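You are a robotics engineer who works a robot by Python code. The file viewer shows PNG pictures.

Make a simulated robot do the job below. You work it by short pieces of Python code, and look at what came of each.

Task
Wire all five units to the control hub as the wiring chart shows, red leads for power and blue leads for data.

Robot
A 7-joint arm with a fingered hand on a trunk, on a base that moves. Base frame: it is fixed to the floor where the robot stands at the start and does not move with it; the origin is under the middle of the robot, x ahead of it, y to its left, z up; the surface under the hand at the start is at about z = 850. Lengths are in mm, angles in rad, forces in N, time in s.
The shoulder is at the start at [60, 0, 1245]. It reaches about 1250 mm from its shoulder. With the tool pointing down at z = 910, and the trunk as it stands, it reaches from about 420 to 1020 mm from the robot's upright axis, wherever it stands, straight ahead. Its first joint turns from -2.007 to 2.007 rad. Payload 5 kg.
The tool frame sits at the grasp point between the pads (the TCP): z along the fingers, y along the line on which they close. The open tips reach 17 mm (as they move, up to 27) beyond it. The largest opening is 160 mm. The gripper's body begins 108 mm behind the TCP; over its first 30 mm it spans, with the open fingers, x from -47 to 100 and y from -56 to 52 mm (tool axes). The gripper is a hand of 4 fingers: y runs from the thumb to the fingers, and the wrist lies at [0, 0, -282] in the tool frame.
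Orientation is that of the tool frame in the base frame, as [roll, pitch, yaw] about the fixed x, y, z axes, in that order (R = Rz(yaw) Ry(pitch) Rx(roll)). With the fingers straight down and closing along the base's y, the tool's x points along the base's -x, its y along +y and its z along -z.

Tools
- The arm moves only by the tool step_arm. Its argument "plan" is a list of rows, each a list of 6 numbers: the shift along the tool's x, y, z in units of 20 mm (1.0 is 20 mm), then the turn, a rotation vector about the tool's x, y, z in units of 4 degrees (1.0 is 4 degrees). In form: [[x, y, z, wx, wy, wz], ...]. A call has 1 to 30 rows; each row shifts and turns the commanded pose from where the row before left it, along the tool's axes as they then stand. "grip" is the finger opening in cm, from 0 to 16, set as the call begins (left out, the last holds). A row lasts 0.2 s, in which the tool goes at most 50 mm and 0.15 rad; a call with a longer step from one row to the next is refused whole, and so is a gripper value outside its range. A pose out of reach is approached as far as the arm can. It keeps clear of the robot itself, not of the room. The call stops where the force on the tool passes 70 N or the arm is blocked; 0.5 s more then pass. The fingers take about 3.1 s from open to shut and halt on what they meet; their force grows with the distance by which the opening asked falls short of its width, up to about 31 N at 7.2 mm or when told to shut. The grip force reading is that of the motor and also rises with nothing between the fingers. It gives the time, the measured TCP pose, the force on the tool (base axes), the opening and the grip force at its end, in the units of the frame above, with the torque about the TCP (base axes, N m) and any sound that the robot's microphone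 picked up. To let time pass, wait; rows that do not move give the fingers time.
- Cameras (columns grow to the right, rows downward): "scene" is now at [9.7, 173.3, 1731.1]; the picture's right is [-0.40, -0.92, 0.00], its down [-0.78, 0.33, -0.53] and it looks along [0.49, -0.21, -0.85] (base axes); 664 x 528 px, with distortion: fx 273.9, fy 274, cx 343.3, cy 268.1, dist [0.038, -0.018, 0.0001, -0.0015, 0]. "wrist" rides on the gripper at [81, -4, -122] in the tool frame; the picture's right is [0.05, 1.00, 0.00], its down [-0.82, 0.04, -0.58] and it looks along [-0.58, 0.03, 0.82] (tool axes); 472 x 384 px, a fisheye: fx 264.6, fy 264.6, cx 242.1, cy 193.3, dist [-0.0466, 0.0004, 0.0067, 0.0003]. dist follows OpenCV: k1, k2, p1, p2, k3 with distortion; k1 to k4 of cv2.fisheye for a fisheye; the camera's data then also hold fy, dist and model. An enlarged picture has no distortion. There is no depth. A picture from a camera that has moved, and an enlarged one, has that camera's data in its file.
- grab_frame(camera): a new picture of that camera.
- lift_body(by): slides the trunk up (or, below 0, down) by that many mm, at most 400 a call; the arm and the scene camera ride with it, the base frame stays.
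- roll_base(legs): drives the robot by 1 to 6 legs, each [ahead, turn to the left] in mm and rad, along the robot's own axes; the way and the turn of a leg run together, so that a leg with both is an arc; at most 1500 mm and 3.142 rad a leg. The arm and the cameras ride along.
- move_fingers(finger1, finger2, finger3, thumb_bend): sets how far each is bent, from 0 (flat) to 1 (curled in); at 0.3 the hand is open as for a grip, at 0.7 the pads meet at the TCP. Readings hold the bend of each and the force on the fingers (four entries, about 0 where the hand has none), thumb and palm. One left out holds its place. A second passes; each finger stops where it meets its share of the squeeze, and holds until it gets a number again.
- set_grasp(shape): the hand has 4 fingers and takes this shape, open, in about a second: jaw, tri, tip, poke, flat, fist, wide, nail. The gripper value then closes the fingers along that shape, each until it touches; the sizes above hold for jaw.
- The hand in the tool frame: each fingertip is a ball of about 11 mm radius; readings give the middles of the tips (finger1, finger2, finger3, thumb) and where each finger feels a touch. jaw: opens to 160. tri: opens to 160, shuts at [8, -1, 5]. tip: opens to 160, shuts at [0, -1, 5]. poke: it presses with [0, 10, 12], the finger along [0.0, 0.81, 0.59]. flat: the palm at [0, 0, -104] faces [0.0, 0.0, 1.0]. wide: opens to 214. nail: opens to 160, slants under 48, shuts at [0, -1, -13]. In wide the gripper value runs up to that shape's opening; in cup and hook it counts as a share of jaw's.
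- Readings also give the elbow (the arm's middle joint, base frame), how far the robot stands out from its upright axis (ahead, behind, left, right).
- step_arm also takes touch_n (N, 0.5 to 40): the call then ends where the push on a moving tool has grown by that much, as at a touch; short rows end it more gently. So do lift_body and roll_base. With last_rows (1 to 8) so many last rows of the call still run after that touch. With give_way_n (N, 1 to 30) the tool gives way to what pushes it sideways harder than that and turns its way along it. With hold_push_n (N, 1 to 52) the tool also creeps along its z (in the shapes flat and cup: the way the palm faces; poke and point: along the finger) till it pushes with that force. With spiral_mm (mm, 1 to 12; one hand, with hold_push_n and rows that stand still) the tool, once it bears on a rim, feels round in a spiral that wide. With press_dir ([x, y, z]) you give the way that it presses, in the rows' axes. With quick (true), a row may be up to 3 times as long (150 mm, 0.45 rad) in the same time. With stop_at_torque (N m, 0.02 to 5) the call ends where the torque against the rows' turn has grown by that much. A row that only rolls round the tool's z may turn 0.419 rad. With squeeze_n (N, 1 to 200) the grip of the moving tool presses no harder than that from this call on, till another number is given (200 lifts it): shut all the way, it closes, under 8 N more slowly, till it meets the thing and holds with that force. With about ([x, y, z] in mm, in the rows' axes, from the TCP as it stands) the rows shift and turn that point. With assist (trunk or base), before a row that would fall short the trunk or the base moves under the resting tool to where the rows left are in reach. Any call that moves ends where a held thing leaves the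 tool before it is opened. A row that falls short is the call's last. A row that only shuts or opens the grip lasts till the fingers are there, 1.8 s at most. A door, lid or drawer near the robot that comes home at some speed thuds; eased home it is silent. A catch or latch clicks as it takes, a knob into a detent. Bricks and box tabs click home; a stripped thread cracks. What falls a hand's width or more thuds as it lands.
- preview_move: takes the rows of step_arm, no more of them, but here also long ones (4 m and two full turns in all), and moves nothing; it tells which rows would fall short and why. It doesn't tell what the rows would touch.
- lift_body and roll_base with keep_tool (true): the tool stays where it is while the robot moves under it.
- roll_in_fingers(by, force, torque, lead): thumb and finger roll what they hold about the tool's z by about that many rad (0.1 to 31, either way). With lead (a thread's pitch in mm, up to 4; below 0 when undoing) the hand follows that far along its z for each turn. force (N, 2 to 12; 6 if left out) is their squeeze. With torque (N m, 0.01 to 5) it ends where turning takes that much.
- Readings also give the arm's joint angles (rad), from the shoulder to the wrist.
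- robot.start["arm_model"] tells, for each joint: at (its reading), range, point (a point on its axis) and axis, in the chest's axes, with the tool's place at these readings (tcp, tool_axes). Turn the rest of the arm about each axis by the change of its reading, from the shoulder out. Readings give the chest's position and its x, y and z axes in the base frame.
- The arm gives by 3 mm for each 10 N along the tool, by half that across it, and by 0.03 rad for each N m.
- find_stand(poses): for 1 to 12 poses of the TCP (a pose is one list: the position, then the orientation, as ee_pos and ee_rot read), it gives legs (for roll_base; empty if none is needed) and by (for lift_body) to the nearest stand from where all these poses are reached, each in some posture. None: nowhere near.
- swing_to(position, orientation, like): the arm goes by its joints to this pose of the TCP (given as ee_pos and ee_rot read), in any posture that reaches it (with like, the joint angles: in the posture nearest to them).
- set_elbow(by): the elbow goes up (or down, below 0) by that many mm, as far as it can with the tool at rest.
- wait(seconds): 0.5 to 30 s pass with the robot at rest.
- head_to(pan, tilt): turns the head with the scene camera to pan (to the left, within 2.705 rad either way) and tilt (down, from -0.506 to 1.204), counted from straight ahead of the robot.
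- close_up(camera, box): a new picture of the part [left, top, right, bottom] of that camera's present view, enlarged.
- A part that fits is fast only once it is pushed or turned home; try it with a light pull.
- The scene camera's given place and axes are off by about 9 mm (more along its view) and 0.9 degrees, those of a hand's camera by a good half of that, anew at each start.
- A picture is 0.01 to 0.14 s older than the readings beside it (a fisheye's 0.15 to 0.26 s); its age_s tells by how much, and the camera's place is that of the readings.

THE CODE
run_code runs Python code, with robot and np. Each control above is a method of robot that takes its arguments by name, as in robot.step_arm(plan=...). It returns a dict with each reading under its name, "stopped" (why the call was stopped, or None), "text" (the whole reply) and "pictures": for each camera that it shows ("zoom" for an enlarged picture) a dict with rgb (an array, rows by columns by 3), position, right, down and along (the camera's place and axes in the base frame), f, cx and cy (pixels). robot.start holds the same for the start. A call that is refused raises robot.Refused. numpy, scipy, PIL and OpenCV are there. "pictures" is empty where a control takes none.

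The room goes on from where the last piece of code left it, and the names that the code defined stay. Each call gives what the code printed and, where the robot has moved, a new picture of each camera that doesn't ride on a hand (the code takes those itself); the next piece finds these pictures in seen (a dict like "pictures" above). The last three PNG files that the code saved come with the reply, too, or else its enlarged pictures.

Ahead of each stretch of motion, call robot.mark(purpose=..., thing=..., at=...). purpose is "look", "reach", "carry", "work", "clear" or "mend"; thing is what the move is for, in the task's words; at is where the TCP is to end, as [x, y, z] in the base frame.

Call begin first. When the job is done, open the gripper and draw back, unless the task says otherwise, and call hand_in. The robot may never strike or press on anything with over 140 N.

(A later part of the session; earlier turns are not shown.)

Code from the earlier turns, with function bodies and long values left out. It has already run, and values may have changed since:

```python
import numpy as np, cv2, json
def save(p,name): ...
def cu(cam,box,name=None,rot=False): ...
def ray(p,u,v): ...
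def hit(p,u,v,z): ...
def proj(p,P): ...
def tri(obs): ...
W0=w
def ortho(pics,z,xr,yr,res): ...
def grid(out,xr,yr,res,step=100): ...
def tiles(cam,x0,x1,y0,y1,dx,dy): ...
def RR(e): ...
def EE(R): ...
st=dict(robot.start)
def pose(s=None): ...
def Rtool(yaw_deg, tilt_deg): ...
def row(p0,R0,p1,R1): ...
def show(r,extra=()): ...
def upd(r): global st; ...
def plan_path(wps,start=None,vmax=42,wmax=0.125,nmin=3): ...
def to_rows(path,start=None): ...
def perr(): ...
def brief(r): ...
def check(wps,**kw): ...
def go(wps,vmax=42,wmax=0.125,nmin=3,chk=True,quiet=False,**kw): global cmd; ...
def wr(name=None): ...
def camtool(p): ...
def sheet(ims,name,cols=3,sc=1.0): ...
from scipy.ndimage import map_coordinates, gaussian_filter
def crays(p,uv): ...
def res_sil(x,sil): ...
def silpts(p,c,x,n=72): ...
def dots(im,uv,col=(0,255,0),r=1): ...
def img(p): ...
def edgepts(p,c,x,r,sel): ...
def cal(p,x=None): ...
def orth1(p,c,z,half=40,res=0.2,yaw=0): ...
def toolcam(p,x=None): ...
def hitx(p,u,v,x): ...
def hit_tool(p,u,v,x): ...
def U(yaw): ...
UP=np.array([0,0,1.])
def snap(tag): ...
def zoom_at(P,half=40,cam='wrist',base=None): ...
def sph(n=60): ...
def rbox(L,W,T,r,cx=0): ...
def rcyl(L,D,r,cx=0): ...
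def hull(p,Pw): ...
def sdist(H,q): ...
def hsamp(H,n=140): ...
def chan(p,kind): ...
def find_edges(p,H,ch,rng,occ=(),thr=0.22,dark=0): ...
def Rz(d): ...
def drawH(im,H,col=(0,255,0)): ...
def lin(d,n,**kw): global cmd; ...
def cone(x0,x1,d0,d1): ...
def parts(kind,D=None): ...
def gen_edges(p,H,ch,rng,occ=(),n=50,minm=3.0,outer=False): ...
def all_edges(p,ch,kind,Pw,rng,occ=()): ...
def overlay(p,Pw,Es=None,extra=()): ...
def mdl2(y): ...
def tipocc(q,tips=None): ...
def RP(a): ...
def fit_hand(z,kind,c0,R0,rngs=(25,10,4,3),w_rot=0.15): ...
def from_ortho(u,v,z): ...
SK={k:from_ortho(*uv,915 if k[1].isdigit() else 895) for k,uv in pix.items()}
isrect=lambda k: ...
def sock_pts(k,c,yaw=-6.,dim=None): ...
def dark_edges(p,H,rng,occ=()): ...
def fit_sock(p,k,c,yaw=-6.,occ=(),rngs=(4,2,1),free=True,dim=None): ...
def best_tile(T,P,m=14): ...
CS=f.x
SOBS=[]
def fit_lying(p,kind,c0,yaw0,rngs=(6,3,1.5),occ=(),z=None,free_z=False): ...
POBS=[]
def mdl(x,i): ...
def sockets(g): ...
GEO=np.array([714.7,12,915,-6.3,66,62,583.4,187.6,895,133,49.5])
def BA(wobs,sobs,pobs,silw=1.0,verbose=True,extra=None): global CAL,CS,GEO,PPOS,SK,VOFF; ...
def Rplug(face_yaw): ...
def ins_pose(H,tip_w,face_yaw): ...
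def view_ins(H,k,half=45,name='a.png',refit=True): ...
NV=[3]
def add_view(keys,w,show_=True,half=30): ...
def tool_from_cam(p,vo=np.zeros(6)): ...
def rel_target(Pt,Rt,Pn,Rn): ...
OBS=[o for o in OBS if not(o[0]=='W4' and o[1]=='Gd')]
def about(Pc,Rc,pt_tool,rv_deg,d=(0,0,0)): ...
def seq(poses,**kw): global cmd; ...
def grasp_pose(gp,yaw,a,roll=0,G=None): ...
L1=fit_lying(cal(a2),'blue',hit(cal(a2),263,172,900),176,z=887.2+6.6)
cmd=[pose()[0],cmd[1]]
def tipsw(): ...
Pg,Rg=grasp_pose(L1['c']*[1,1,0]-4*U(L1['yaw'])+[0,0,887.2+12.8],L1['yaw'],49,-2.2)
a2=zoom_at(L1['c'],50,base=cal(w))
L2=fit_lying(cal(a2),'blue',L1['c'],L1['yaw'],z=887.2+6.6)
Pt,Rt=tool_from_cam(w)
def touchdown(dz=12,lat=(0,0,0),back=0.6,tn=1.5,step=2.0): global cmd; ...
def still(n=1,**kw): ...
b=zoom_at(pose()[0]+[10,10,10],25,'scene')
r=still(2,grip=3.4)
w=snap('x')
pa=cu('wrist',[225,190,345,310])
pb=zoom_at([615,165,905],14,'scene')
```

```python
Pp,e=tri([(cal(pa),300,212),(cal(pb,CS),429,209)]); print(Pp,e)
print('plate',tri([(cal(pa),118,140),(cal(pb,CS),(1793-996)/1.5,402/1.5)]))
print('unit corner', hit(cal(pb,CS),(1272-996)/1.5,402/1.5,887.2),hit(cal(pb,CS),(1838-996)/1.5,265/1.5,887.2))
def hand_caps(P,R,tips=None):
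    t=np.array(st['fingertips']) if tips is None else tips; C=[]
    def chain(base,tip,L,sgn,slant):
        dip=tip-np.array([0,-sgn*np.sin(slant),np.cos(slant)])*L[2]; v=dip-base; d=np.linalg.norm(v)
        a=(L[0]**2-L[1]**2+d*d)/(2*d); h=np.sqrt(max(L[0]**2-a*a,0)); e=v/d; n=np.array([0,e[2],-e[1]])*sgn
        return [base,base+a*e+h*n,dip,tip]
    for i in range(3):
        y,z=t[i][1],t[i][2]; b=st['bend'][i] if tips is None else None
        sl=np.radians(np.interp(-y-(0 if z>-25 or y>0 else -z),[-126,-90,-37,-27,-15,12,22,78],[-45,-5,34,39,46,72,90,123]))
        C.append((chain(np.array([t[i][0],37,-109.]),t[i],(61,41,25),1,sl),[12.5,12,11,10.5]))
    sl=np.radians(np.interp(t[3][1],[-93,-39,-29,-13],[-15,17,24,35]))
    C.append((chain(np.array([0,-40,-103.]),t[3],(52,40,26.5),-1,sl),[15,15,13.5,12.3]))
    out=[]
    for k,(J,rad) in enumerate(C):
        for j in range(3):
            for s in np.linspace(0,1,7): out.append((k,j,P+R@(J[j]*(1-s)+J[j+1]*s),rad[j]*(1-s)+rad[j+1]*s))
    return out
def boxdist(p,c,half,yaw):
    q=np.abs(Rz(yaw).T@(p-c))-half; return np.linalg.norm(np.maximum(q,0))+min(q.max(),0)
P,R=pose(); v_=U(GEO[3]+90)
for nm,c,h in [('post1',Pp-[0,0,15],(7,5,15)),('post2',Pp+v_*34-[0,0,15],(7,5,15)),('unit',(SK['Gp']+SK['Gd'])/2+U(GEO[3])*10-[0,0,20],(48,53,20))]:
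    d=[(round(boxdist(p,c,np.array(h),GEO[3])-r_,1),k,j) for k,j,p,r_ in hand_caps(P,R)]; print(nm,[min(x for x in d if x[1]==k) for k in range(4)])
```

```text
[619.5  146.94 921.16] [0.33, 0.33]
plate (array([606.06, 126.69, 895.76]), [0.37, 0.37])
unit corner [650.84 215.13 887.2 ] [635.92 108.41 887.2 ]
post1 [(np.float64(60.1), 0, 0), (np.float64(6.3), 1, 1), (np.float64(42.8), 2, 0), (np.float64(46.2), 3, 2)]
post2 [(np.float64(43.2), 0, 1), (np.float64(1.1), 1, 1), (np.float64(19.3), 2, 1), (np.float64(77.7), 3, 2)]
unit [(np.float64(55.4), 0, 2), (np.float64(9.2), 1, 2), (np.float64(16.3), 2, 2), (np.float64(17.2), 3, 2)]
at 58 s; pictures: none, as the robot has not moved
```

```python
UC=(SK['Gp']+SK['Gd'])/2+U(GEO[3])*12
OBST={'post1':(Pp-[0,0,15],(7,5,15)),'post2':(Pp+v_*34-[0,0,15],(7,5,15)),'unit':(UC-[0,0,20],(49,53.5,20)),'plate':(Pp*[1,1,0]+v_*17+[0,0,891],(11,39,4.6)),'cunit':(UC-v_*135-[0,0,20],(49,53.5,20))}
Lc=np.array([575.2,125.8,893.8])
for a_ in (36,40,43,46):
  for back in (2,4):
    Pg,Rg=grasp_pose(Lc*[1,1,0]-back*U(174.4)+[0,0,887.2+13.3],174.4,a_,-2.5)
    caps=hand_caps(Pg,Rg); print(a_,back,{nm:[float(round(min(boxdist(p,c,np.array(h),GEO[3])-r_ for k,j,p,r_ in caps if k==kk),1)) for kk in (1,2,3)] for nm,(c,h) in OBST.items()})
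```

```text
36 2 {'post1': [12.3, 41.0, 47.4], 'post2': [5.7, 17.0, 78.0], 'unit': [3.3, 19.7, 12.6], 'plate': [16.8, 23.2, 31.4], 'cunit': [55.3, 105.4, 2.2]}
36 4 {'post1': [11.1, 41.8, 46.3], 'post2': [4.5, 18.0, 77.3], 'unit': [3.3, 19.7, 12.6], 'plate': [15.2, 23.2, 30.2], 'cunit': [55.3, 105.8, 2.3]}
40 2 {'post1': [11.0, 40.0, 47.4], 'post2': [3.2, 16.0, 78.0], 'unit': [3.3, 17.5, 12.6], 'plate': [16.0, 20.5, 31.4], 'cunit': [55.3, 102.3, 2.2]}
40 4 {'post1': [9.8, 41.1, 46.3], 'post2': [2.0, 17.2, 77.3], 'unit': [3.3, 17.5, 12.6], 'plate': [14.4, 20.6, 30.2], 'cunit': [55.4, 102.9, 2.2]}
43 2 {'post1': [10.1, 39.5, 47.3], 'post2': [1.4, 15.6, 78.0], 'unit': [3.4, 15.7, 12.6], 'plate': [15.2, 18.3, 31.3], 'cunit': [55.3, 100.2, 2.2]}
43 4 {'post1': [9.0, 40.8, 46.3], 'post2': [0.3, 17.0, 77.3], 'unit': [3.4, 15.7, 12.6], 'plate': [13.8, 18.6, 30.1], 'cunit': [55.4, 100.8, 2.2]}
46 2 {'post1': [9.3, 39.2, 47.2], 'post2': [-0.4, 15.6, 78.0], 'unit': [3.4, 13.8, 12.6], 'plate': [14.4, 16.1, 31.2], 'cunit': [55.3, 98.0, 2.1]}
46 4 {'post1': [8.3, 40.5, 46.2], 'post2': [-1.5, 17.1, 77.3], 'unit': [3.4, 13.9, 12.5], 'plate': [13.0, 16.5, 30.1], 'cunit': [55.4, 98.7, 2.1]}
at 58 s; pictures: none, as the robot has not moved
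```

```python
cmd=[np.array([584.0,124.3,909.3]),cmd[1]]
Pg,Rg=grasp_pose(Lc*[1,1,0]-3*U(174.4)+[0,0,887.2+13.3],174.4,39,-2.0)
r=go([(Pg+4*UP,Rg)],vmax=10,wmax=0.06)
r=touchdown(8,back=0.5,step=1.5,tn=2.0); print(tipsw()-[0,0,887.2])
w=snap('x'); b=zoom_at(pose()[0]+[0,10,0],18,'scene')
sheet([cu('wrist',[195,128,295,228]),b],'a.png',3)
```

```text
t 59.2 stop None pos [580.5, 126.7, 908.7] F [0.3, 0.0, -0.4] T [0.01, 0.0, -0.01] q [0.094, 1.248, 0.335, 1.522, -0.164, 1.082, -1.232]
   bend [0.01, 0.62, 0.02, 0.62] ff [0.0, 0.1, 0.1, 0.0, 0.1, 0.0] tips [0.2, 27.2, 5.9] [-0.1, -30.5, 3.6] err [-0.72  0.92  0.49] [0.33 0.43 0.21]
   >> joints allow a turn about the tool's z of: [5.061, -2.443]
t 61.6 stop None pos [580.9, 125.5, 903.8] F [0.3, 0.4, 0.8] T [-0.01, 0.02, 0.04] q [0.094, 1.257, 0.335, 1.518, -0.166, 1.077, -1.234]
   bend [0.01, 0.62, 0.02, 0.61] ff [0.0, 0.0, 0.0, 0.1, 1.1, 0.0] tips [0.2, 27.2, 5.9] [0.5, -29.6, 3.6] err [0. 0. 0.] [0.5  0.3  0.01]
   >> touch: [-, -, -, [-7.2, -36.1, 14.4]]
   >> joints allow a turn about the tool's z of: [5.061, -2.269]
   >> a touch in row 6; it went on from row 7
[[578.61 250.26  53.22]
 [579.7  153.12  13.34]
 [625.67 245.88  15.09]
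 [575.37  96.44  12.86]]
at 62 s; pictures: scene, a.png
```

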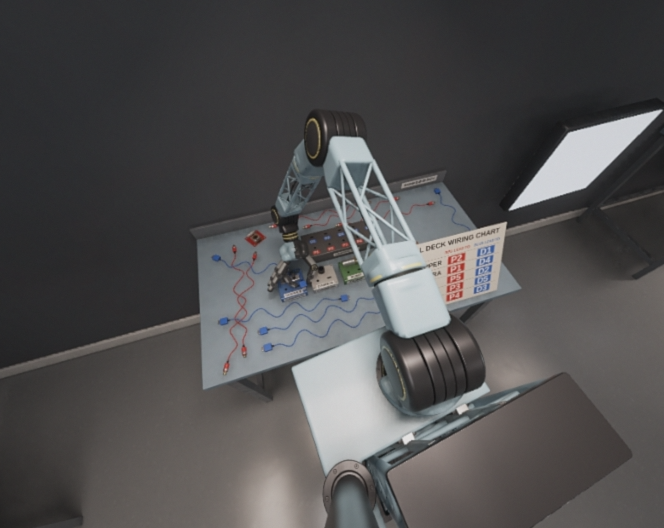

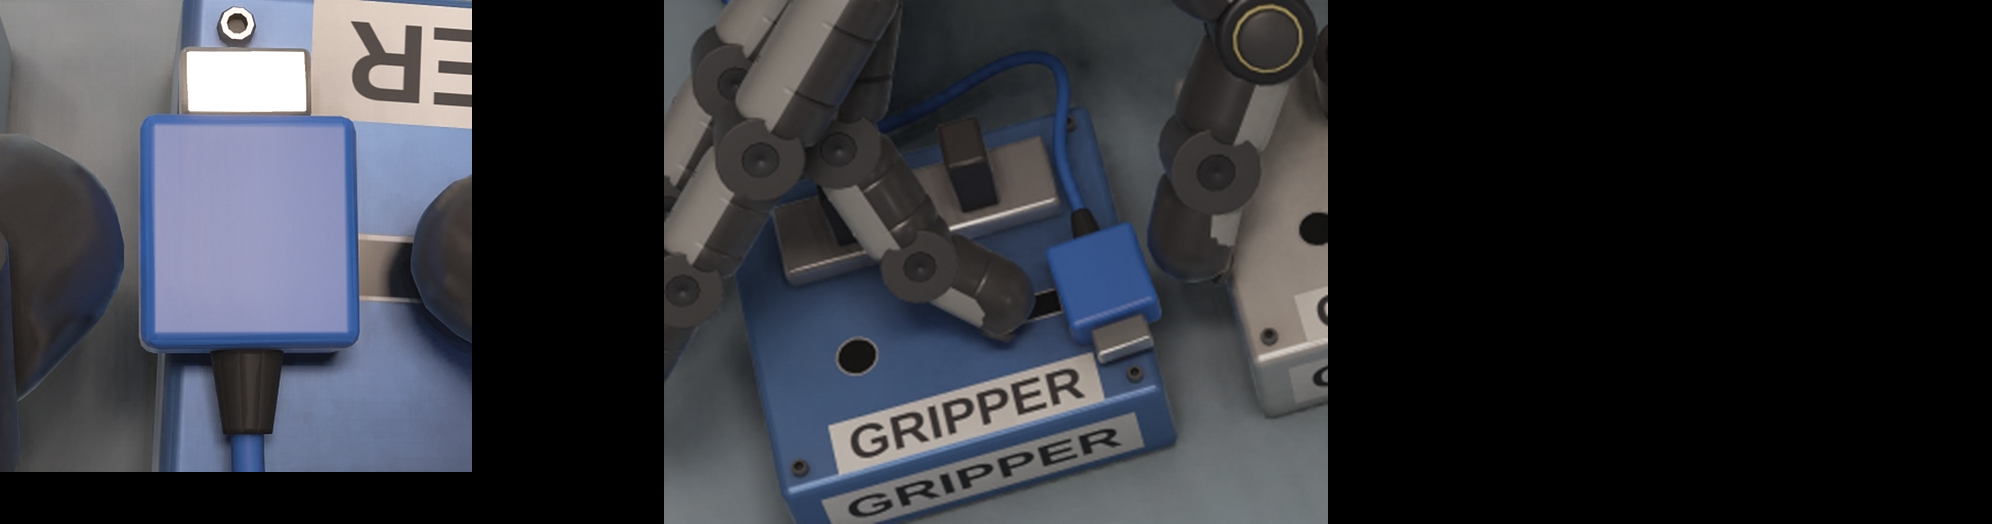

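```python
r=still(1,grip=0,squeeze_n=18); print(r['opening'],r['grasp_force'],tipsw()-[0,0,887.2])
w=snap('x'); b=zoom_at(pose()[0]+[0,10,0],18,'scene')
sheet([cu('wrist',[195,128,295,228]),b],'a.png',3)
```

```text
t 62.7 stop None pos [581.1, 125.4, 903.5] F [0.09, -0.04, 0.57] T [0.01, -0.01, -0.01] q [0.094, 1.257, 0.335, 1.517, -0.168, 1.079, -1.234]
   bend [0.05, 0.65, 0.04, 0.64] ff [0.0, 9.1, 0.0, 0.0, 9.1, 0.0] tips [0.3, 21.0, 4.7] [0.4, -23.2, 4.8] err [ 0.2 -0.1 -0.3] [0.42 0.54 0.14]
   >> touch: [-, [-0.5, 12.6, 4.4], -, [-0.2, -13.3, 3.8]]
   >> joints allow a turn about the tool's z of: [5.061, -2.269]
24.0 18.2 [[576.78 245.67  50.02]
 [579.91 146.74  13.74]
 [624.49 245.07  12.4 ]
 [575.55 102.79  11.9 ]]
at 63 s; pictures: scene, a.png
```

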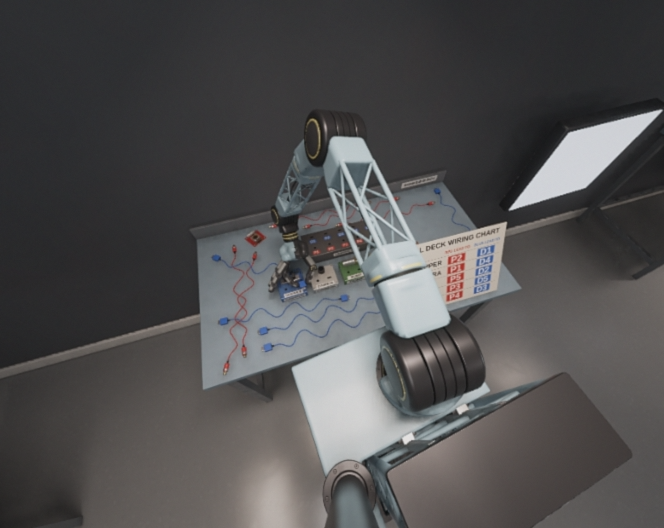

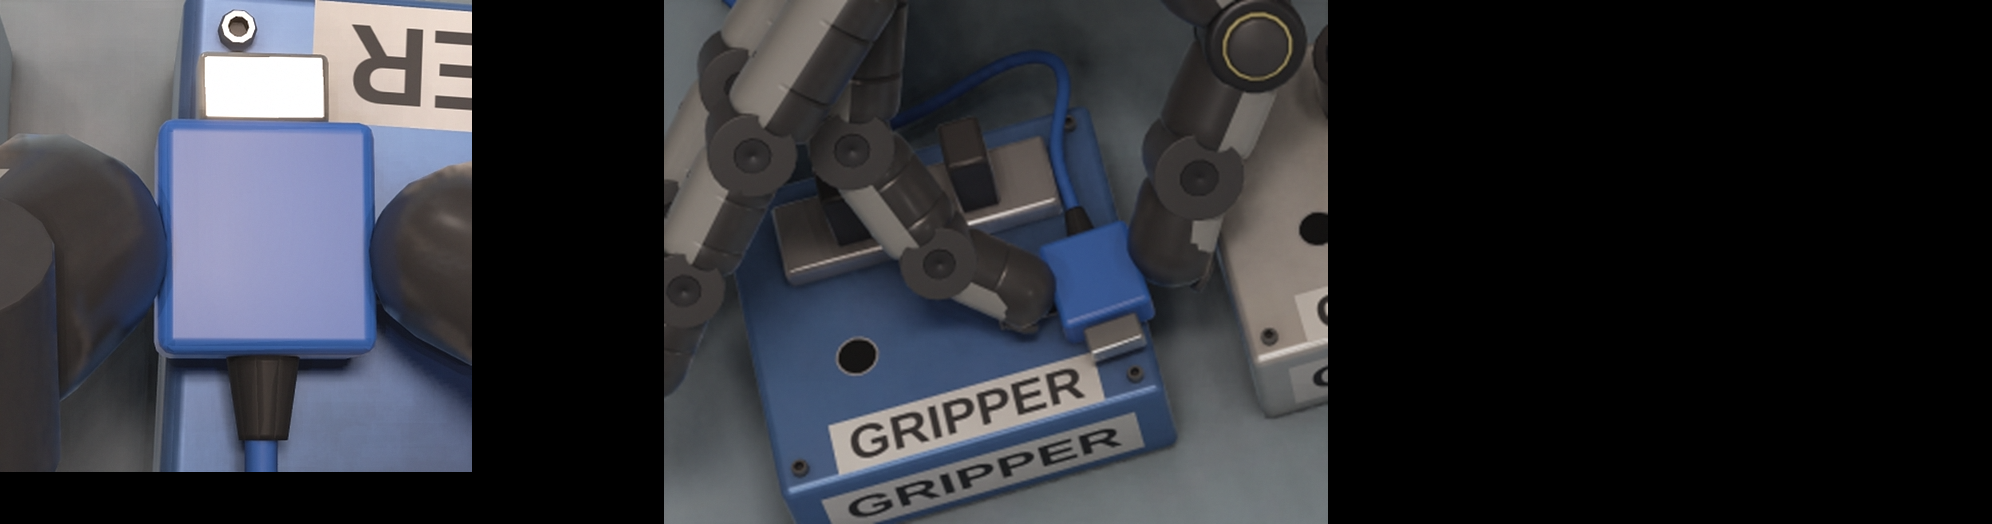

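```python
def measure(H=None,kind='blue',a=40,half=58,**kw):
    t=np.array(st['fingertips']); g=(t[1]+t[3])/2+[0,0.8,0]
    if H is None:
        R0=RP(a); c0=g+R0@[3,0,-6.3 if kind=='blue' else -4.5]
    else: c0,R0,kind=H['c'],H['R'],H['kind']
    u,v=proj(toolcam(W0),c0)[0]
    z=cu('wrist',[int(u-half),int(v-half),int(u-half)+2*half,int(v-half)+2*half])
    H=fit_hand(z,kind,c0,R0,**kw); H['z']=z
    print('   grip in plug frame',H['R'].T@(g-H['c'])); return H
Hd=measure(a=39)
robot.mark(purpose='carry',thing='blue lead plug to the gripper unit data socket',at=[565,150,925])
Ph,Rh=ins_pose(Hd,SK['Gd']+14*UP,GEO[3]+180); print(Ph)
wps=[(cmd[0]+[0,0,22],cmd[1]),((cmd[0]+Ph)/2+[-5,0,45],Rtool(174,-8)),(Ph+12*UP,Rh),(Ph,Rh)]
for p_,R_ in plan_path(wps,vmax=25,wmax=0.11)[::3]:
    caps=hand_caps(p_,R_); print({nm:float(round(min(boxdist(p,c,np.array(h),GEO[3])-r_ for k,j,p,r_ in caps),1)) for nm,(c,h) in OBST.items()})
print(check(wps)); sheet([Hd['im']],'a.png',1,1.5)
```

```text
in hand: c [-2.66  0.11 12.34] tip [14.59 -0.68 27.53] pitch a 41.4 side -2.0 roll 3.3 rms 0.88 [46, 27, 33]
   grip in plug frame [-2.74  0.94  7.64]
[568.77 145.7  930.3 ]
{'post1': 11.4, 'post2': 12.2, 'unit': 14.5, 'plate': 22.0, 'cunit': 14.8}
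{'post1': 26.8, 'post2': 32.1, 'unit': 34.5, 'plate': 38.7, 'cunit': 35.9}
{'post1': 36.0, 'post2': 43.3, 'unit': 47.7, 'plate': 51.5, 'cunit': 50.3}
{'post1': 42.7, 'post2': 47.6, 'unit': 55.5, 'plate': 59.2, 'cunit': 59.4}
{'post1': 38.2, 'post2': 41.4, 'unit': 46.4, 'plate': 50.4, 'cunit': 52.9}
{'post1': 34.9, 'post2': 36.3, 'unit': 36.8, 'plate': 41.7, 'cunit': 46.7}
every row is in reach
at 63 s; pictures: scene, a.png
```

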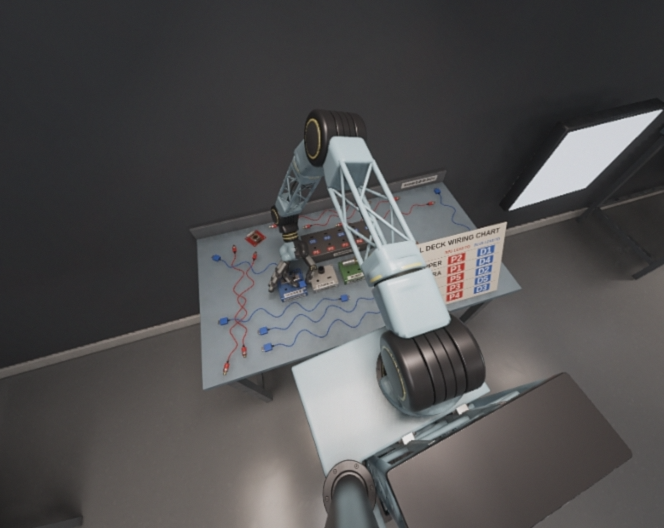

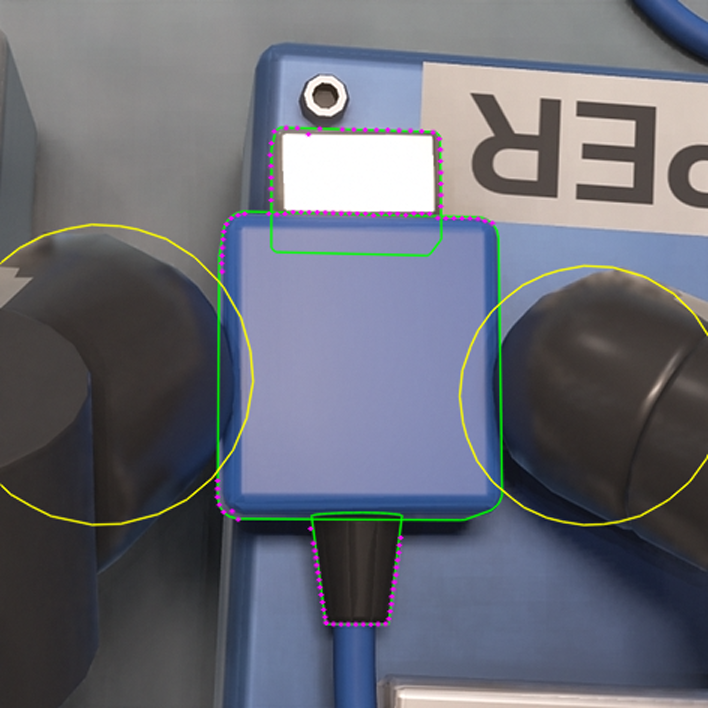

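```python
def go(wps,vmax=42,wmax=0.125,nmin=3,chk=True,quiet=False,rest=0,**kw):
    global cmd
    if chk:
        t=check(wps,vmax=vmax,wmax=wmax,nmin=nmin)
        if not t.startswith('every row'): raise Exception(t)
    path=plan_path(wps,vmax=vmax,wmax=wmax,nmin=nmin); path=path+[path[-1]]*rest
    nch=int(np.ceil(len(path)/30)); per=int(np.ceil(len(path)/nch))
    for i in range(0,len(path),per):
        part=path[i:i+per]
        r=upd(robot.step_arm(plan=to_rows(part),**kw))
        if r['stopped']:
            cmd=list(pose()); brief(r); return r
        cmd=list(part[-1])
    if not quiet: brief(r)
    return r
r=go(wps,vmax=25,wmax=0.11,rest=2,squeeze_n=28); print(r['opening'],r['grasp_force'])
w=snap('Gd hover'); H2=measure(Hd)
v,ims=add_view(['Gd','Gp','Cp','Cd'],w)
Pt,Rt=tool_from_cam(w); print('cam-cmd',Pt-cmd[0],'read-cmd',pose()[0]-cmd[0])
sheet([w,H2['im'],zoom_at(SK['Gd']+6*UP,36,base=cal(w))]+ims,'a.png',3)
```

```text
t 66.8 stop None pos [569.4, 145.0, 929.6] F [0.13, 0.04, -0.17] T [-0.01, 0.0, 0.0] q [-0.878, 1.229, -0.354, 2.389, 0.318, -1.073, -0.888]
   bend [0.26, 0.65, 0.27, 0.65] ff [0.0, 24.7, 0.0, 0.0, 24.6, 0.0] tips [0.3, 21.0, 4.7] [1.0, -21.6, 2.5] err [ 0.63 -0.7  -0.7 ] [0.32 0.07 0.04]
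   >> touch: [-, [-0.2, 14.3, 5.0], -, [-0.4, -12.4, 3.8]]
   >> joints allow a turn about the tool's z of: [4.887, -2.094]
23.0 28.5
in hand: c [-2.77  0.71 11.78] tip [14.64 -0.13 26.78] pitch a 40.8 side -2.1 roll 3.1 rms 0.57 [74, 26, 35]
   grip in plug frame [-2.74  0.76  8.4 ]
Gd [ 0.27 -0.64  0.  ] 0.33 49 True
Gp [0.19 2.21 0.  ] 0.23 60 True
Cp [0.58 1.38 0.  ] 0.14 60 True
Cd [0.77 0.65 0.  ] 0.3 60 True
cam-cmd [-0.71  0.85  0.67] read-cmd [ 0.63 -0.7  -0.7 ]
at 68 s; pictures: scene, a.png
```

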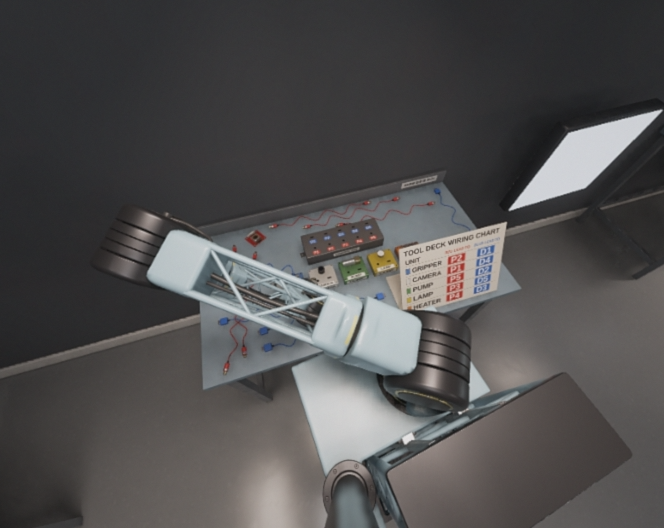

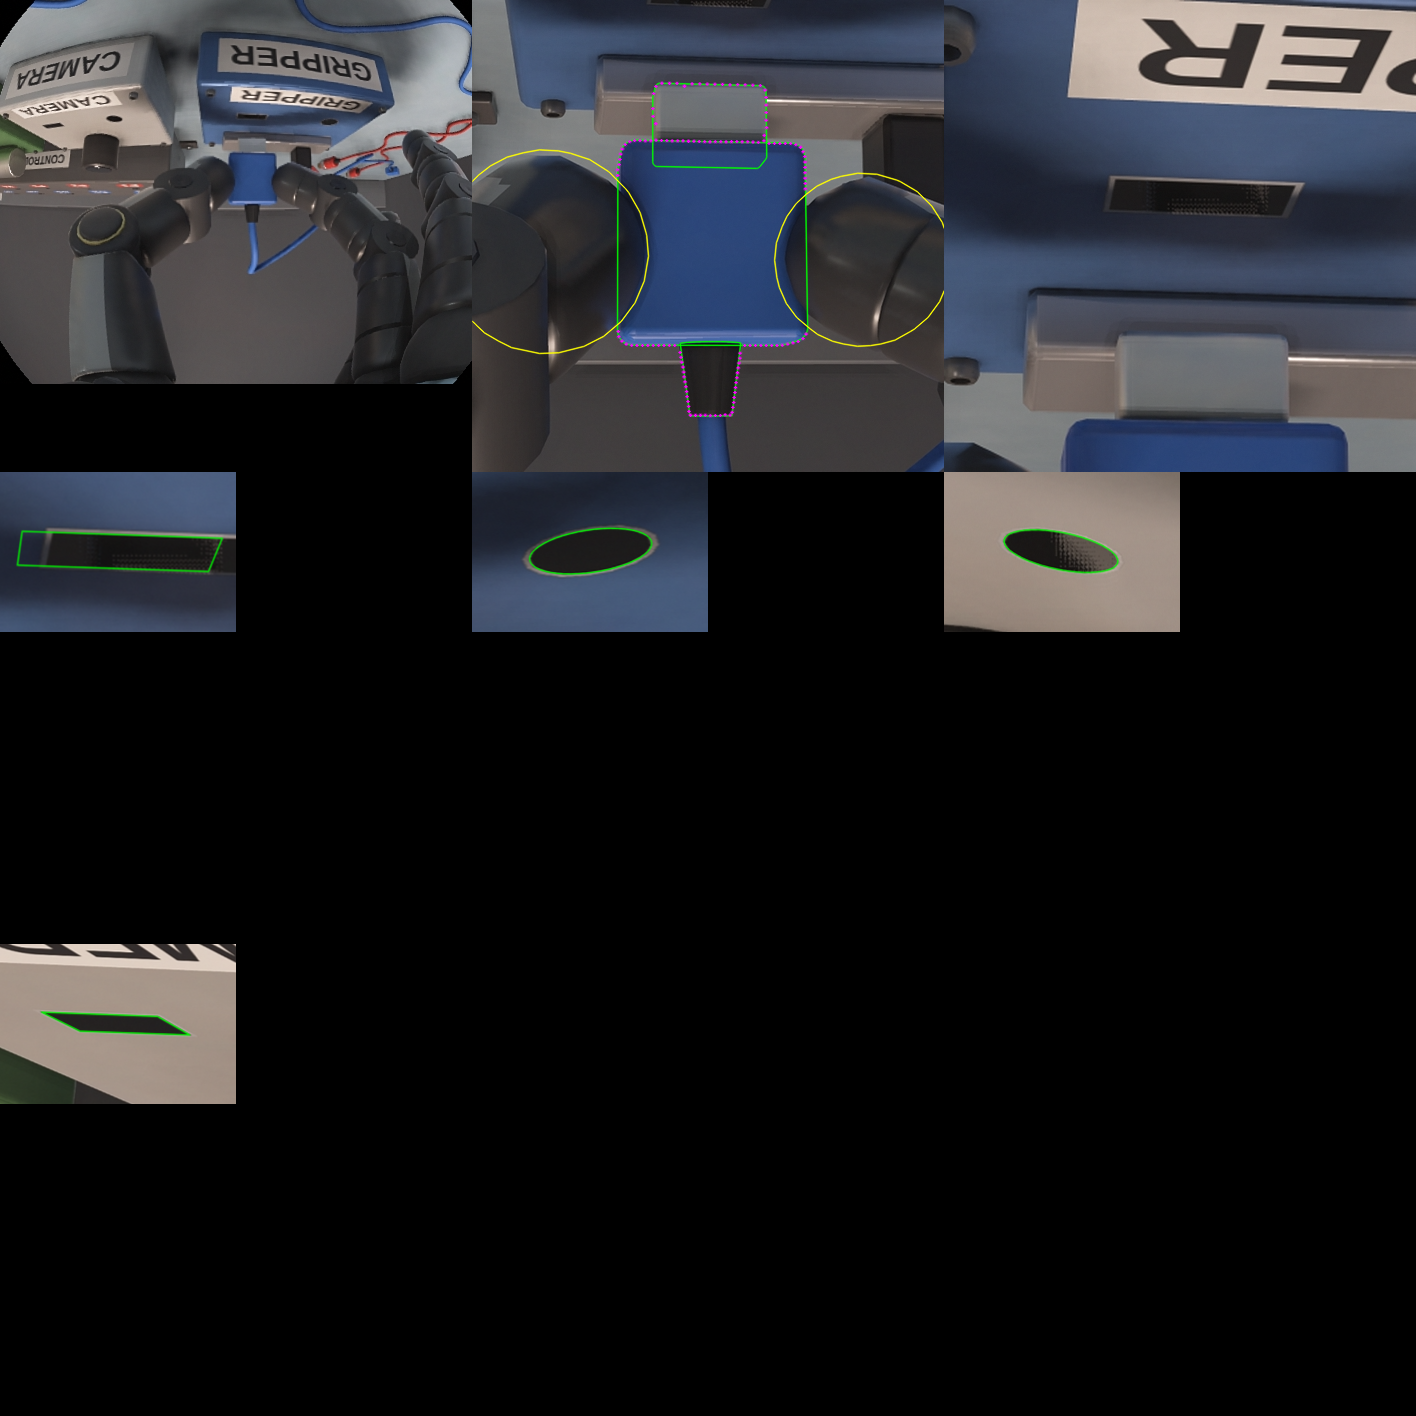

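```python
OBS=[o for o in OBS if o[0] not in (v,'W3','W4','W5')]
def outline(k,c,yaw,grow=0):
    if isrect(k):
        w_,h=17+2*grow,7+2*grow; t=np.linspace(-.42,.42,12); s=np.linspace(-.36,.36,12)
        q=np.vstack([np.stack([0*t+h/2,t*17],1),np.stack([0*t-h/2,t*17],1),np.stack([s*7,0*s+w_/2],1),np.stack([s*7,0*s-w_/2],1)])
    else:
        t=np.linspace(0,2*np.pi,48,endpoint=False)+np.pi/4; q=np.stack([np.cos(t),np.sin(t)],1)*(5.4+grow)
    return np.c_[q,np.zeros(len(q))]@Rz(yaw).T+c
def coarse_sock(p,k,c,yaw,rng=4.):
    g=np.log(gaussian_filter(np.asarray(p['rgb']).astype(float).mean(2),0.7)+12)
    a=proj(p,outline(k,c,yaw,0.2)); b=proj(p,outline(k,c,yaw,-0.9)); cen=proj(p,c)[0]; sc=p['f']/((c-p['position'])@p['along'])
    n=int(rng*sc); d=np.arange(-n,n+1,1.0); DU,DV=np.meshgrid(d,d)
    f=lambda A:map_coordinates(g,[A[:,1,None]+DV.ravel()[None],A[:,0,None]+DU.ravel()[None]],order=1,mode='nearest')
    D=np.clip(f(a)-f(b),-0.3,0.5); S=D.reshape(4,12,-1).mean(1); sco=S.sum(0)+S.min(0); i=np.argmax(sco)
    return hit(p,cen[0]+DU.ravel()[i],cen[1]+DV.ravel()[i],c[2]),sco[i]
def add_view(keys,w,half=30,rng=4.):
    v='W%d'%NV[0]; NV[0]+=1; ims=[]; base=cal(w)
    for k in keys:
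        u_,v_=proj(base,SK[k])[0]
        if not(20<u_<452 and 12<v_<370): continue
        z=zoom_at(SK[k],half,base=base); c0,sco=coarse_sock(cal(z),k,SK[k],GEO[3],rng)
        r=fit_sock(cal(z),k,c0,GEO[3],rngs=(0.6,0.4),free=False,dim=(17,7) if isrect(k) else (10.8,10.8))
        if r is None: print(k,'none'); continue
        ok=r['rms']<0.7 and r['n']>=40 and sco>0.9
        print(k,r['c']-SK[k],round(r['rms'],2),r['n'],round(sco,2),ok)
        if ok: OBS.append((v,k,z,r['uv']))
        ims.append(cv2.getRectSubPix(drawH(img(z),r['H'],(0,255,0) if ok else (255,0,0)),(300,150),tuple(map(float,r['uv']))))
    return v,ims
v,ims=add_view(['Gd','Gp','Cp','Cd','Up','Ud'],w); sheet(ims,'a.png',3)
POBS0=list(POBS); POBS=[o for o in POBS if o[0] not in ('W2',)]
BA(OBS,SOBS,POBS)
Pt,Rt=tool_from_cam(w,VOFF[v]); H2=measure(H2)
print('true-cmd',Pt-cmd[0],'tip-socket',Pt+Rt@H2['tip']-SK['Gd'],'axis',Rt@H2['R'][:,0],'face',np.degrees(np.arctan2(*(Rt@H2['R'][:,2])[[1,0]])))
print(st['fingertips']); caps=hand_caps(Pt-23*UP,Rt); print({nm:[float(round(min(boxdist(p,c,np.array(h),GEO[3])-r_ for k,j,p,r_ in caps if k==kk),1)) for kk in range(4)] for nm,(c,h) in OBST.items()})
```

```text
Gd [0.54 2.03 0.  ] 0.29 60 2.31 True
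Gp [0.21 2.19 0.  ] 0.28 60 2.5 True
Cp [0.59 1.38 0.  ] 0.21 60 2.5 True
Cd [0.76 0.66 0.  ] 0.27 60 2.5 True
cam tool [  74.45   -9.6  -112.94] [0.17 0.27 0.16] sd [0.52 0.54 0.51] [0.19 0.12 0.11] scene [-3.59 -3.28 -8.88] [-0.31 -0.38  0.64]
GEO [717.    16.86 911.52  -6.2   65.98  61.99 584.77 196.16 887.13 134.99  50.05] sd [0.92 0.83 0.86 0.13 0.16 0.2  0.75 0.78 0.57 0.28 0.16] [10.31 13.16]
W0 [ 0.24 -0.04  0.33] [-0.02  0.06  0.03]
W1 [ 0.47 -0.15  0.13] [ 0.01  0.05 -0.  ]
W7 [-0.89 -0.34  0.07] [ 0.01 -0.04  0.05]
[('S0', 'B2l', [-0.1, 0.4])]
in hand: c [-2.72  0.7  11.7 ] tip [14.71 -0.14 26.68] pitch a 40.7 side -2.1 roll 2.9 rms 0.51 [74, 27, 35]
   grip in plug frame [-2.71  0.73  8.31]
true-cmd [-0.69 -0.13  0.3 ] tip-socket [-0.96 -0.36 14.81] axis [-0.01  0.   -1.  ] face 174.3132451821906
[[29.9, 95.7, 3.2], [0.3, 21.0, 4.7], [-30.2, 95.4, 3.9], [1.0, -21.6, 2.5]]
{'post1': [96.7, 32.5, 78.1, 35.3], 'post2': [73.0, 33.9, 47.0, 58.4], 'unit': [4.2, 7.4, 36.5, 4.9], 'plate': [60.5, 28.6, 43.1, 26.7], 'cunit': [118.0, 68.2, 132.2, 23.3]}
at 68 s; pictures: a.png
```

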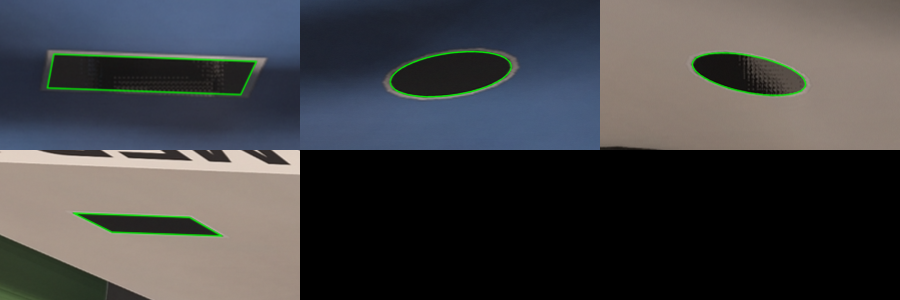

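```python
robot.mark(purpose='work',thing='push blue plug into the gripper unit data socket',at=[570,146,907])
Z0=cmd[0][2]-14.8   # commanded height at which the tip meets the surface
P1_=cmd[0]+[1.4,0.36,0]
poses=[(P1_-UP*d,cmd[1]) for d in (4,8,11,13,14.5,16,17.5,19,20.5)]
r=seq(poses,touch_n=3); print('depth',Z0-r['ee_pos'][2])
w=snap('Gd touch'); H3=measure(H2)
sheet([w,H3['im'],zoom_at(SK['Gd']+3*UP,30,base=cal(w))],'a.png',3)
```

```text
t 69.8 stop stopped in row 9: the force on the tool changed by as much as was asked; the commanded pose now lies on the row's line, as far along as the tool got pos [571.4, 145.9, 913.2] F [-1.2, -0.8, 0.6] T [-0.03, -0.01, 0.01] q [-0.874, 1.264, -0.346, 2.36, 0.33, -1.075, -0.885]
   bend [0.26, 0.65, 0.27, 0.65] ff [0.1, 24.7, 0.0, 0.1, 25.6, 0.0] tips [0.3, 21.0, 4.7] [1.0, -21.6, 2.5] err [0. 0. 0.] [0.28 0.08 0.11]
   >> touch: [-, [-0.7, 13.5, 5.2], -, [-0.3, -11.8, 3.8]]
   >> joints allow a turn about the tool's z of: [4.712, -1.92]
   >> stopped in row 9: the force on the tool changed by as much as was asked; the commanded pose now lies on the row's line, as far along as the tool got
depth 2.2974564811346454
in hand: c [-2.73  0.66 11.96] tip [12.88 -0.09 28.83] pitch a 47.2 side -1.9 roll 2.3 rms 0.96 [56, 25, 33]
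   grip in plug frame [-3.83  0.61  8.15]
at 70 s; pictures: scene, a.png
```

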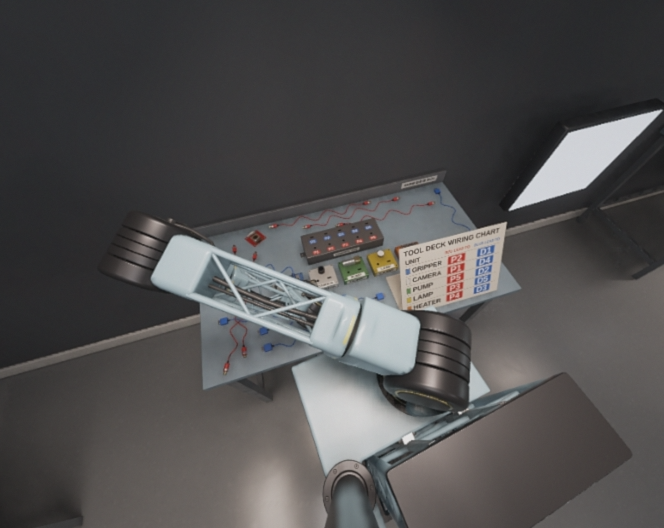

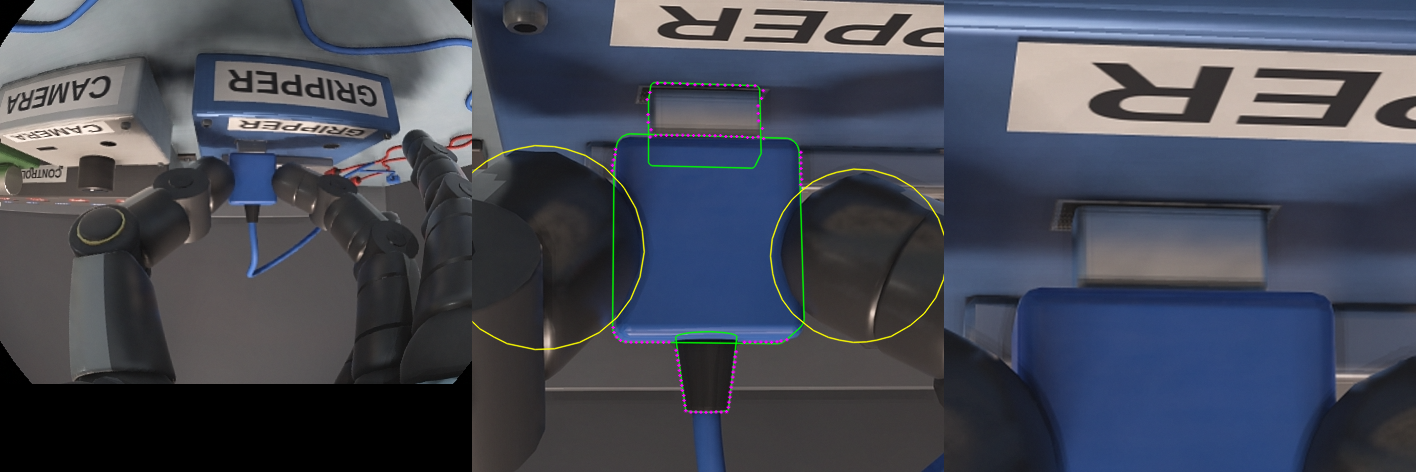

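```python
P1_=cmd[0]+[0,-0.6,0]
poses=[(P1_-UP*d,cmd[1]) for d in (0.3,1.5,3,4.5,6,7.5,9,10.5,12)]
r=seq(poses,touch_n=12); print('depth',Z0-r['ee_pos'][2])
w=snap('Gd push')
sheet([w,cu('wrist',[195,120,310,235]),zoom_at(SK['Gd']+3*UP,30,base=cal(w))],'a.png',3)
```

```text
t 72.0 stop stopped in row 8: the force on the tool changed by as much as was asked; the commanded pose now lies on the row's line, as far along as the tool got pos [571.2, 144.7, 906.9] F [-0.3, 0.5, 0.0] T [0.01, 0.01, 0.04] q [-0.873, 1.278, -0.344, 2.353, 0.33, -1.082, -0.881]
   bend [0.26, 0.65, 0.27, 0.65] ff [0.0, 25.6, 0.1, 0.1, 24.7, 0.0] tips [0.3, 21.0, 4.7] [0.3, -21.7, 3.3] err [0. 0. 0.] [0.36 0.13 0.14]
   >> touch: [-, [0.0, 14.5, 4.7], -, [0.1, -12.4, 3.9]]
   >> joints allow a turn about the tool's z of: [4.712, -1.92]
   >> stopped in row 8: the force on the tool changed by as much as was asked; the commanded pose now lies on the row's line, as far along as the tool got
depth 8.597456481134714
at 72 s; pictures: scene, a.png
```

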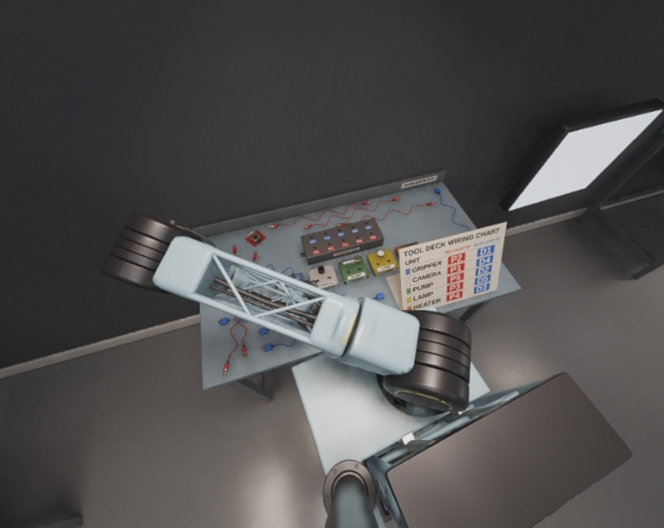

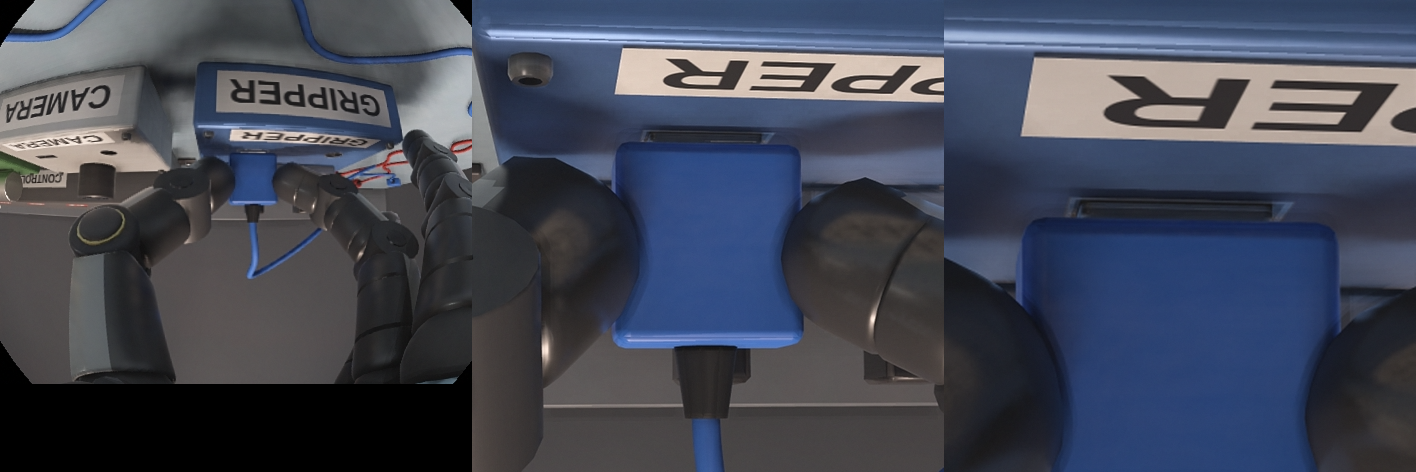

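```python
P1_=cmd[0].copy()
poses=[(P1_-UP*d,cmd[1]) for d in (1.5,3,4.5,6,7.5,9,10.5)]
r=seq(poses,touch_n=22); print('depth',Z0-r['ee_pos'][2]); print(r['text'])
w=snap('Gd push')
sheet([w,cu('wrist',[195,120,310,235]),zoom_at(SK['Gd']+3*UP,30,base=cal(w))],'a.png',3)
```

```text
t 73.5 stop None pos [571.3, 144.6, 904.2] F [-1.0, 2.3, 19.8] T [-0.08, -0.13, 0.05] q [-0.873, 1.29, -0.34, 2.346, 0.339, -1.091, -0.881]
   bend [0.26, 0.65, 0.27, 0.65] ff [0.0, 29.1, 0.0, 0.0, 30.9, 0.0] tips [0.3, 21.0, 4.7] [0.3, -21.7, 3.3] err [ 0.1 -0.1  7.8] [ 0.28 -0.33  0.15]
   >> touch: [-, [-0.1, 14.3, 5.1], -, [0.9, -14.4, 5.3]]
   >> joints allow a turn about the tool's z of: [4.538, -1.92]
   >> heard: snap
depth 11.297456481134645
time_s: 73.5
ee_pos: [571.3, 144.6, 904.2]
ee_rot: [3.082, 0.853, 3.048]
force: [-1.0, 2.3, 19.8]
ft_torque: [-0.08, -0.13, 0.05]
opening: 23.3
grasp_force: 27.4
shape: tip
bend: [0.26, 0.65, 0.27, 0.65]
finger forces: [0.0, 29.1, 0.0, 0.0, 30.9, 0.0]
fingertips: [[29.9, 95.7, 3.2], [0.3, 21.0, 4.7], [-30.2, 95.4, 3.9], [0.3, -21.7, 3.3]]
touch: [-, [-0.1, 14.3, 5.1], -, [0.9, -14.4, 5.3]]
joint angles: [-0.873, 1.29, -0.34, 2.346, 0.339, -1.091, -0.881]
elbow: [386.3, 367.5, 1494.4]
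joints allow a turn about the tool's z of: [4.538, -1.92]
trunk travel left (down, up): [-751.0, 239.0]
robot x, y, heading: [3.1, 0.3, -0.002]
stands out: [614.0, 310.0, 464.0, 350.0]
chest position: [-1.1, -0.1, 1395.8]
chest axes: [[1.0, 0.0001, 0.0007], [-0.0001, 1.0, -0.0002], [-0.0007, 0.0002, 1.0]]
head pan, tilt: [-0.407, 1.011]
heard: snap
at 74 s; pictures: scene, a.png
```

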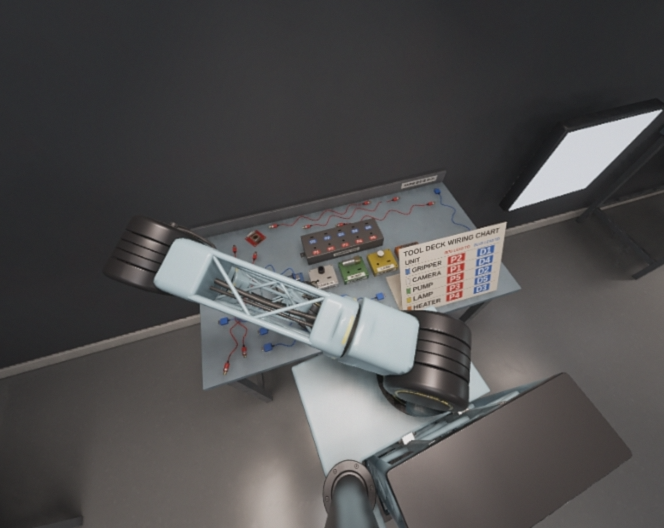

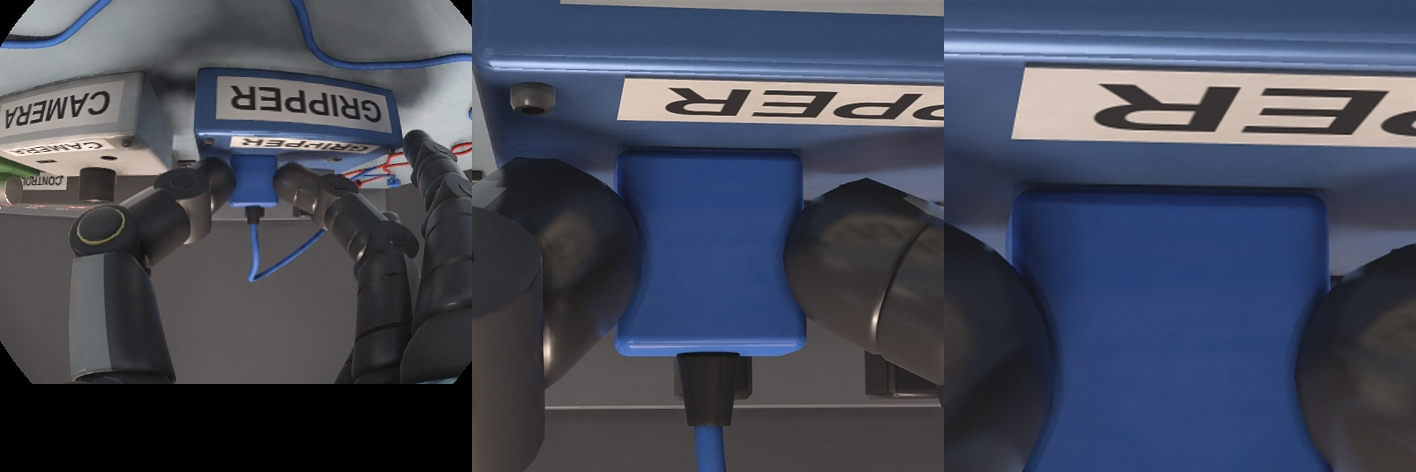

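```python
robot.mark(purpose='clear',thing='blue plug seated in the gripper unit',at=[530,148,960])
r=lin([0,0,7.5],2)
r=upd(robot.move_fingers(finger1=0,finger3=0)); brief(r); print(r['fingertips'],r['grasp_force'])
```

```text
t 74.2 stop None pos [571.2, 144.5, 905.2] F [0.1, 1.0, -1.0] T [0.0, -0.03, 0.05] q [-0.873, 1.283, -0.342, 2.351, 0.333, -1.086, -0.881]
   bend [0.26, 0.65, 0.27, 0.65] ff [0.0, 26.5, 0.0, 0.1, 25.5, 0.1] tips [0.3, 21.0, 4.7] [0.3, -21.7, 3.3] err [ 0.  -0.2  1.3] [0.32 0.07 0.04]
   >> touch: [-, [-0.6, 13.6, 5.4], -, [0.1, -11.9, 4.7]]
   >> joints allow a turn about the tool's z of: [4.538, -1.92]
t 75.1 stop None pos [571.3, 144.6, 905.2] F [0.41, 0.5, -0.53] T [0.01, -0.01, 0.03] q [-0.873, 1.283, -0.342, 2.349, 0.332, -1.086, -0.881]
   bend [0.03, 0.65, 0.05, 0.65] ff [0.0, 26.2, 0.0, 0.0, 25.7, 0.0] tips [0.3, 21.0, 4.7] [0.3, -21.7, 3.3] err [ 0.1 -0.1  1.3] [0.36 0.13 0.25]
   >> touch: [-, [-0.4, 13.7, 4.9], -, [0.6, -11.2, 4.0]]
[[29.8, 124.0, -12.3], [0.3, 21.0, 4.7], [-30.3, 122.2, -11.8], [0.3, -21.7, 3.3]] 25.5
at 75 s; pictures: scene
```

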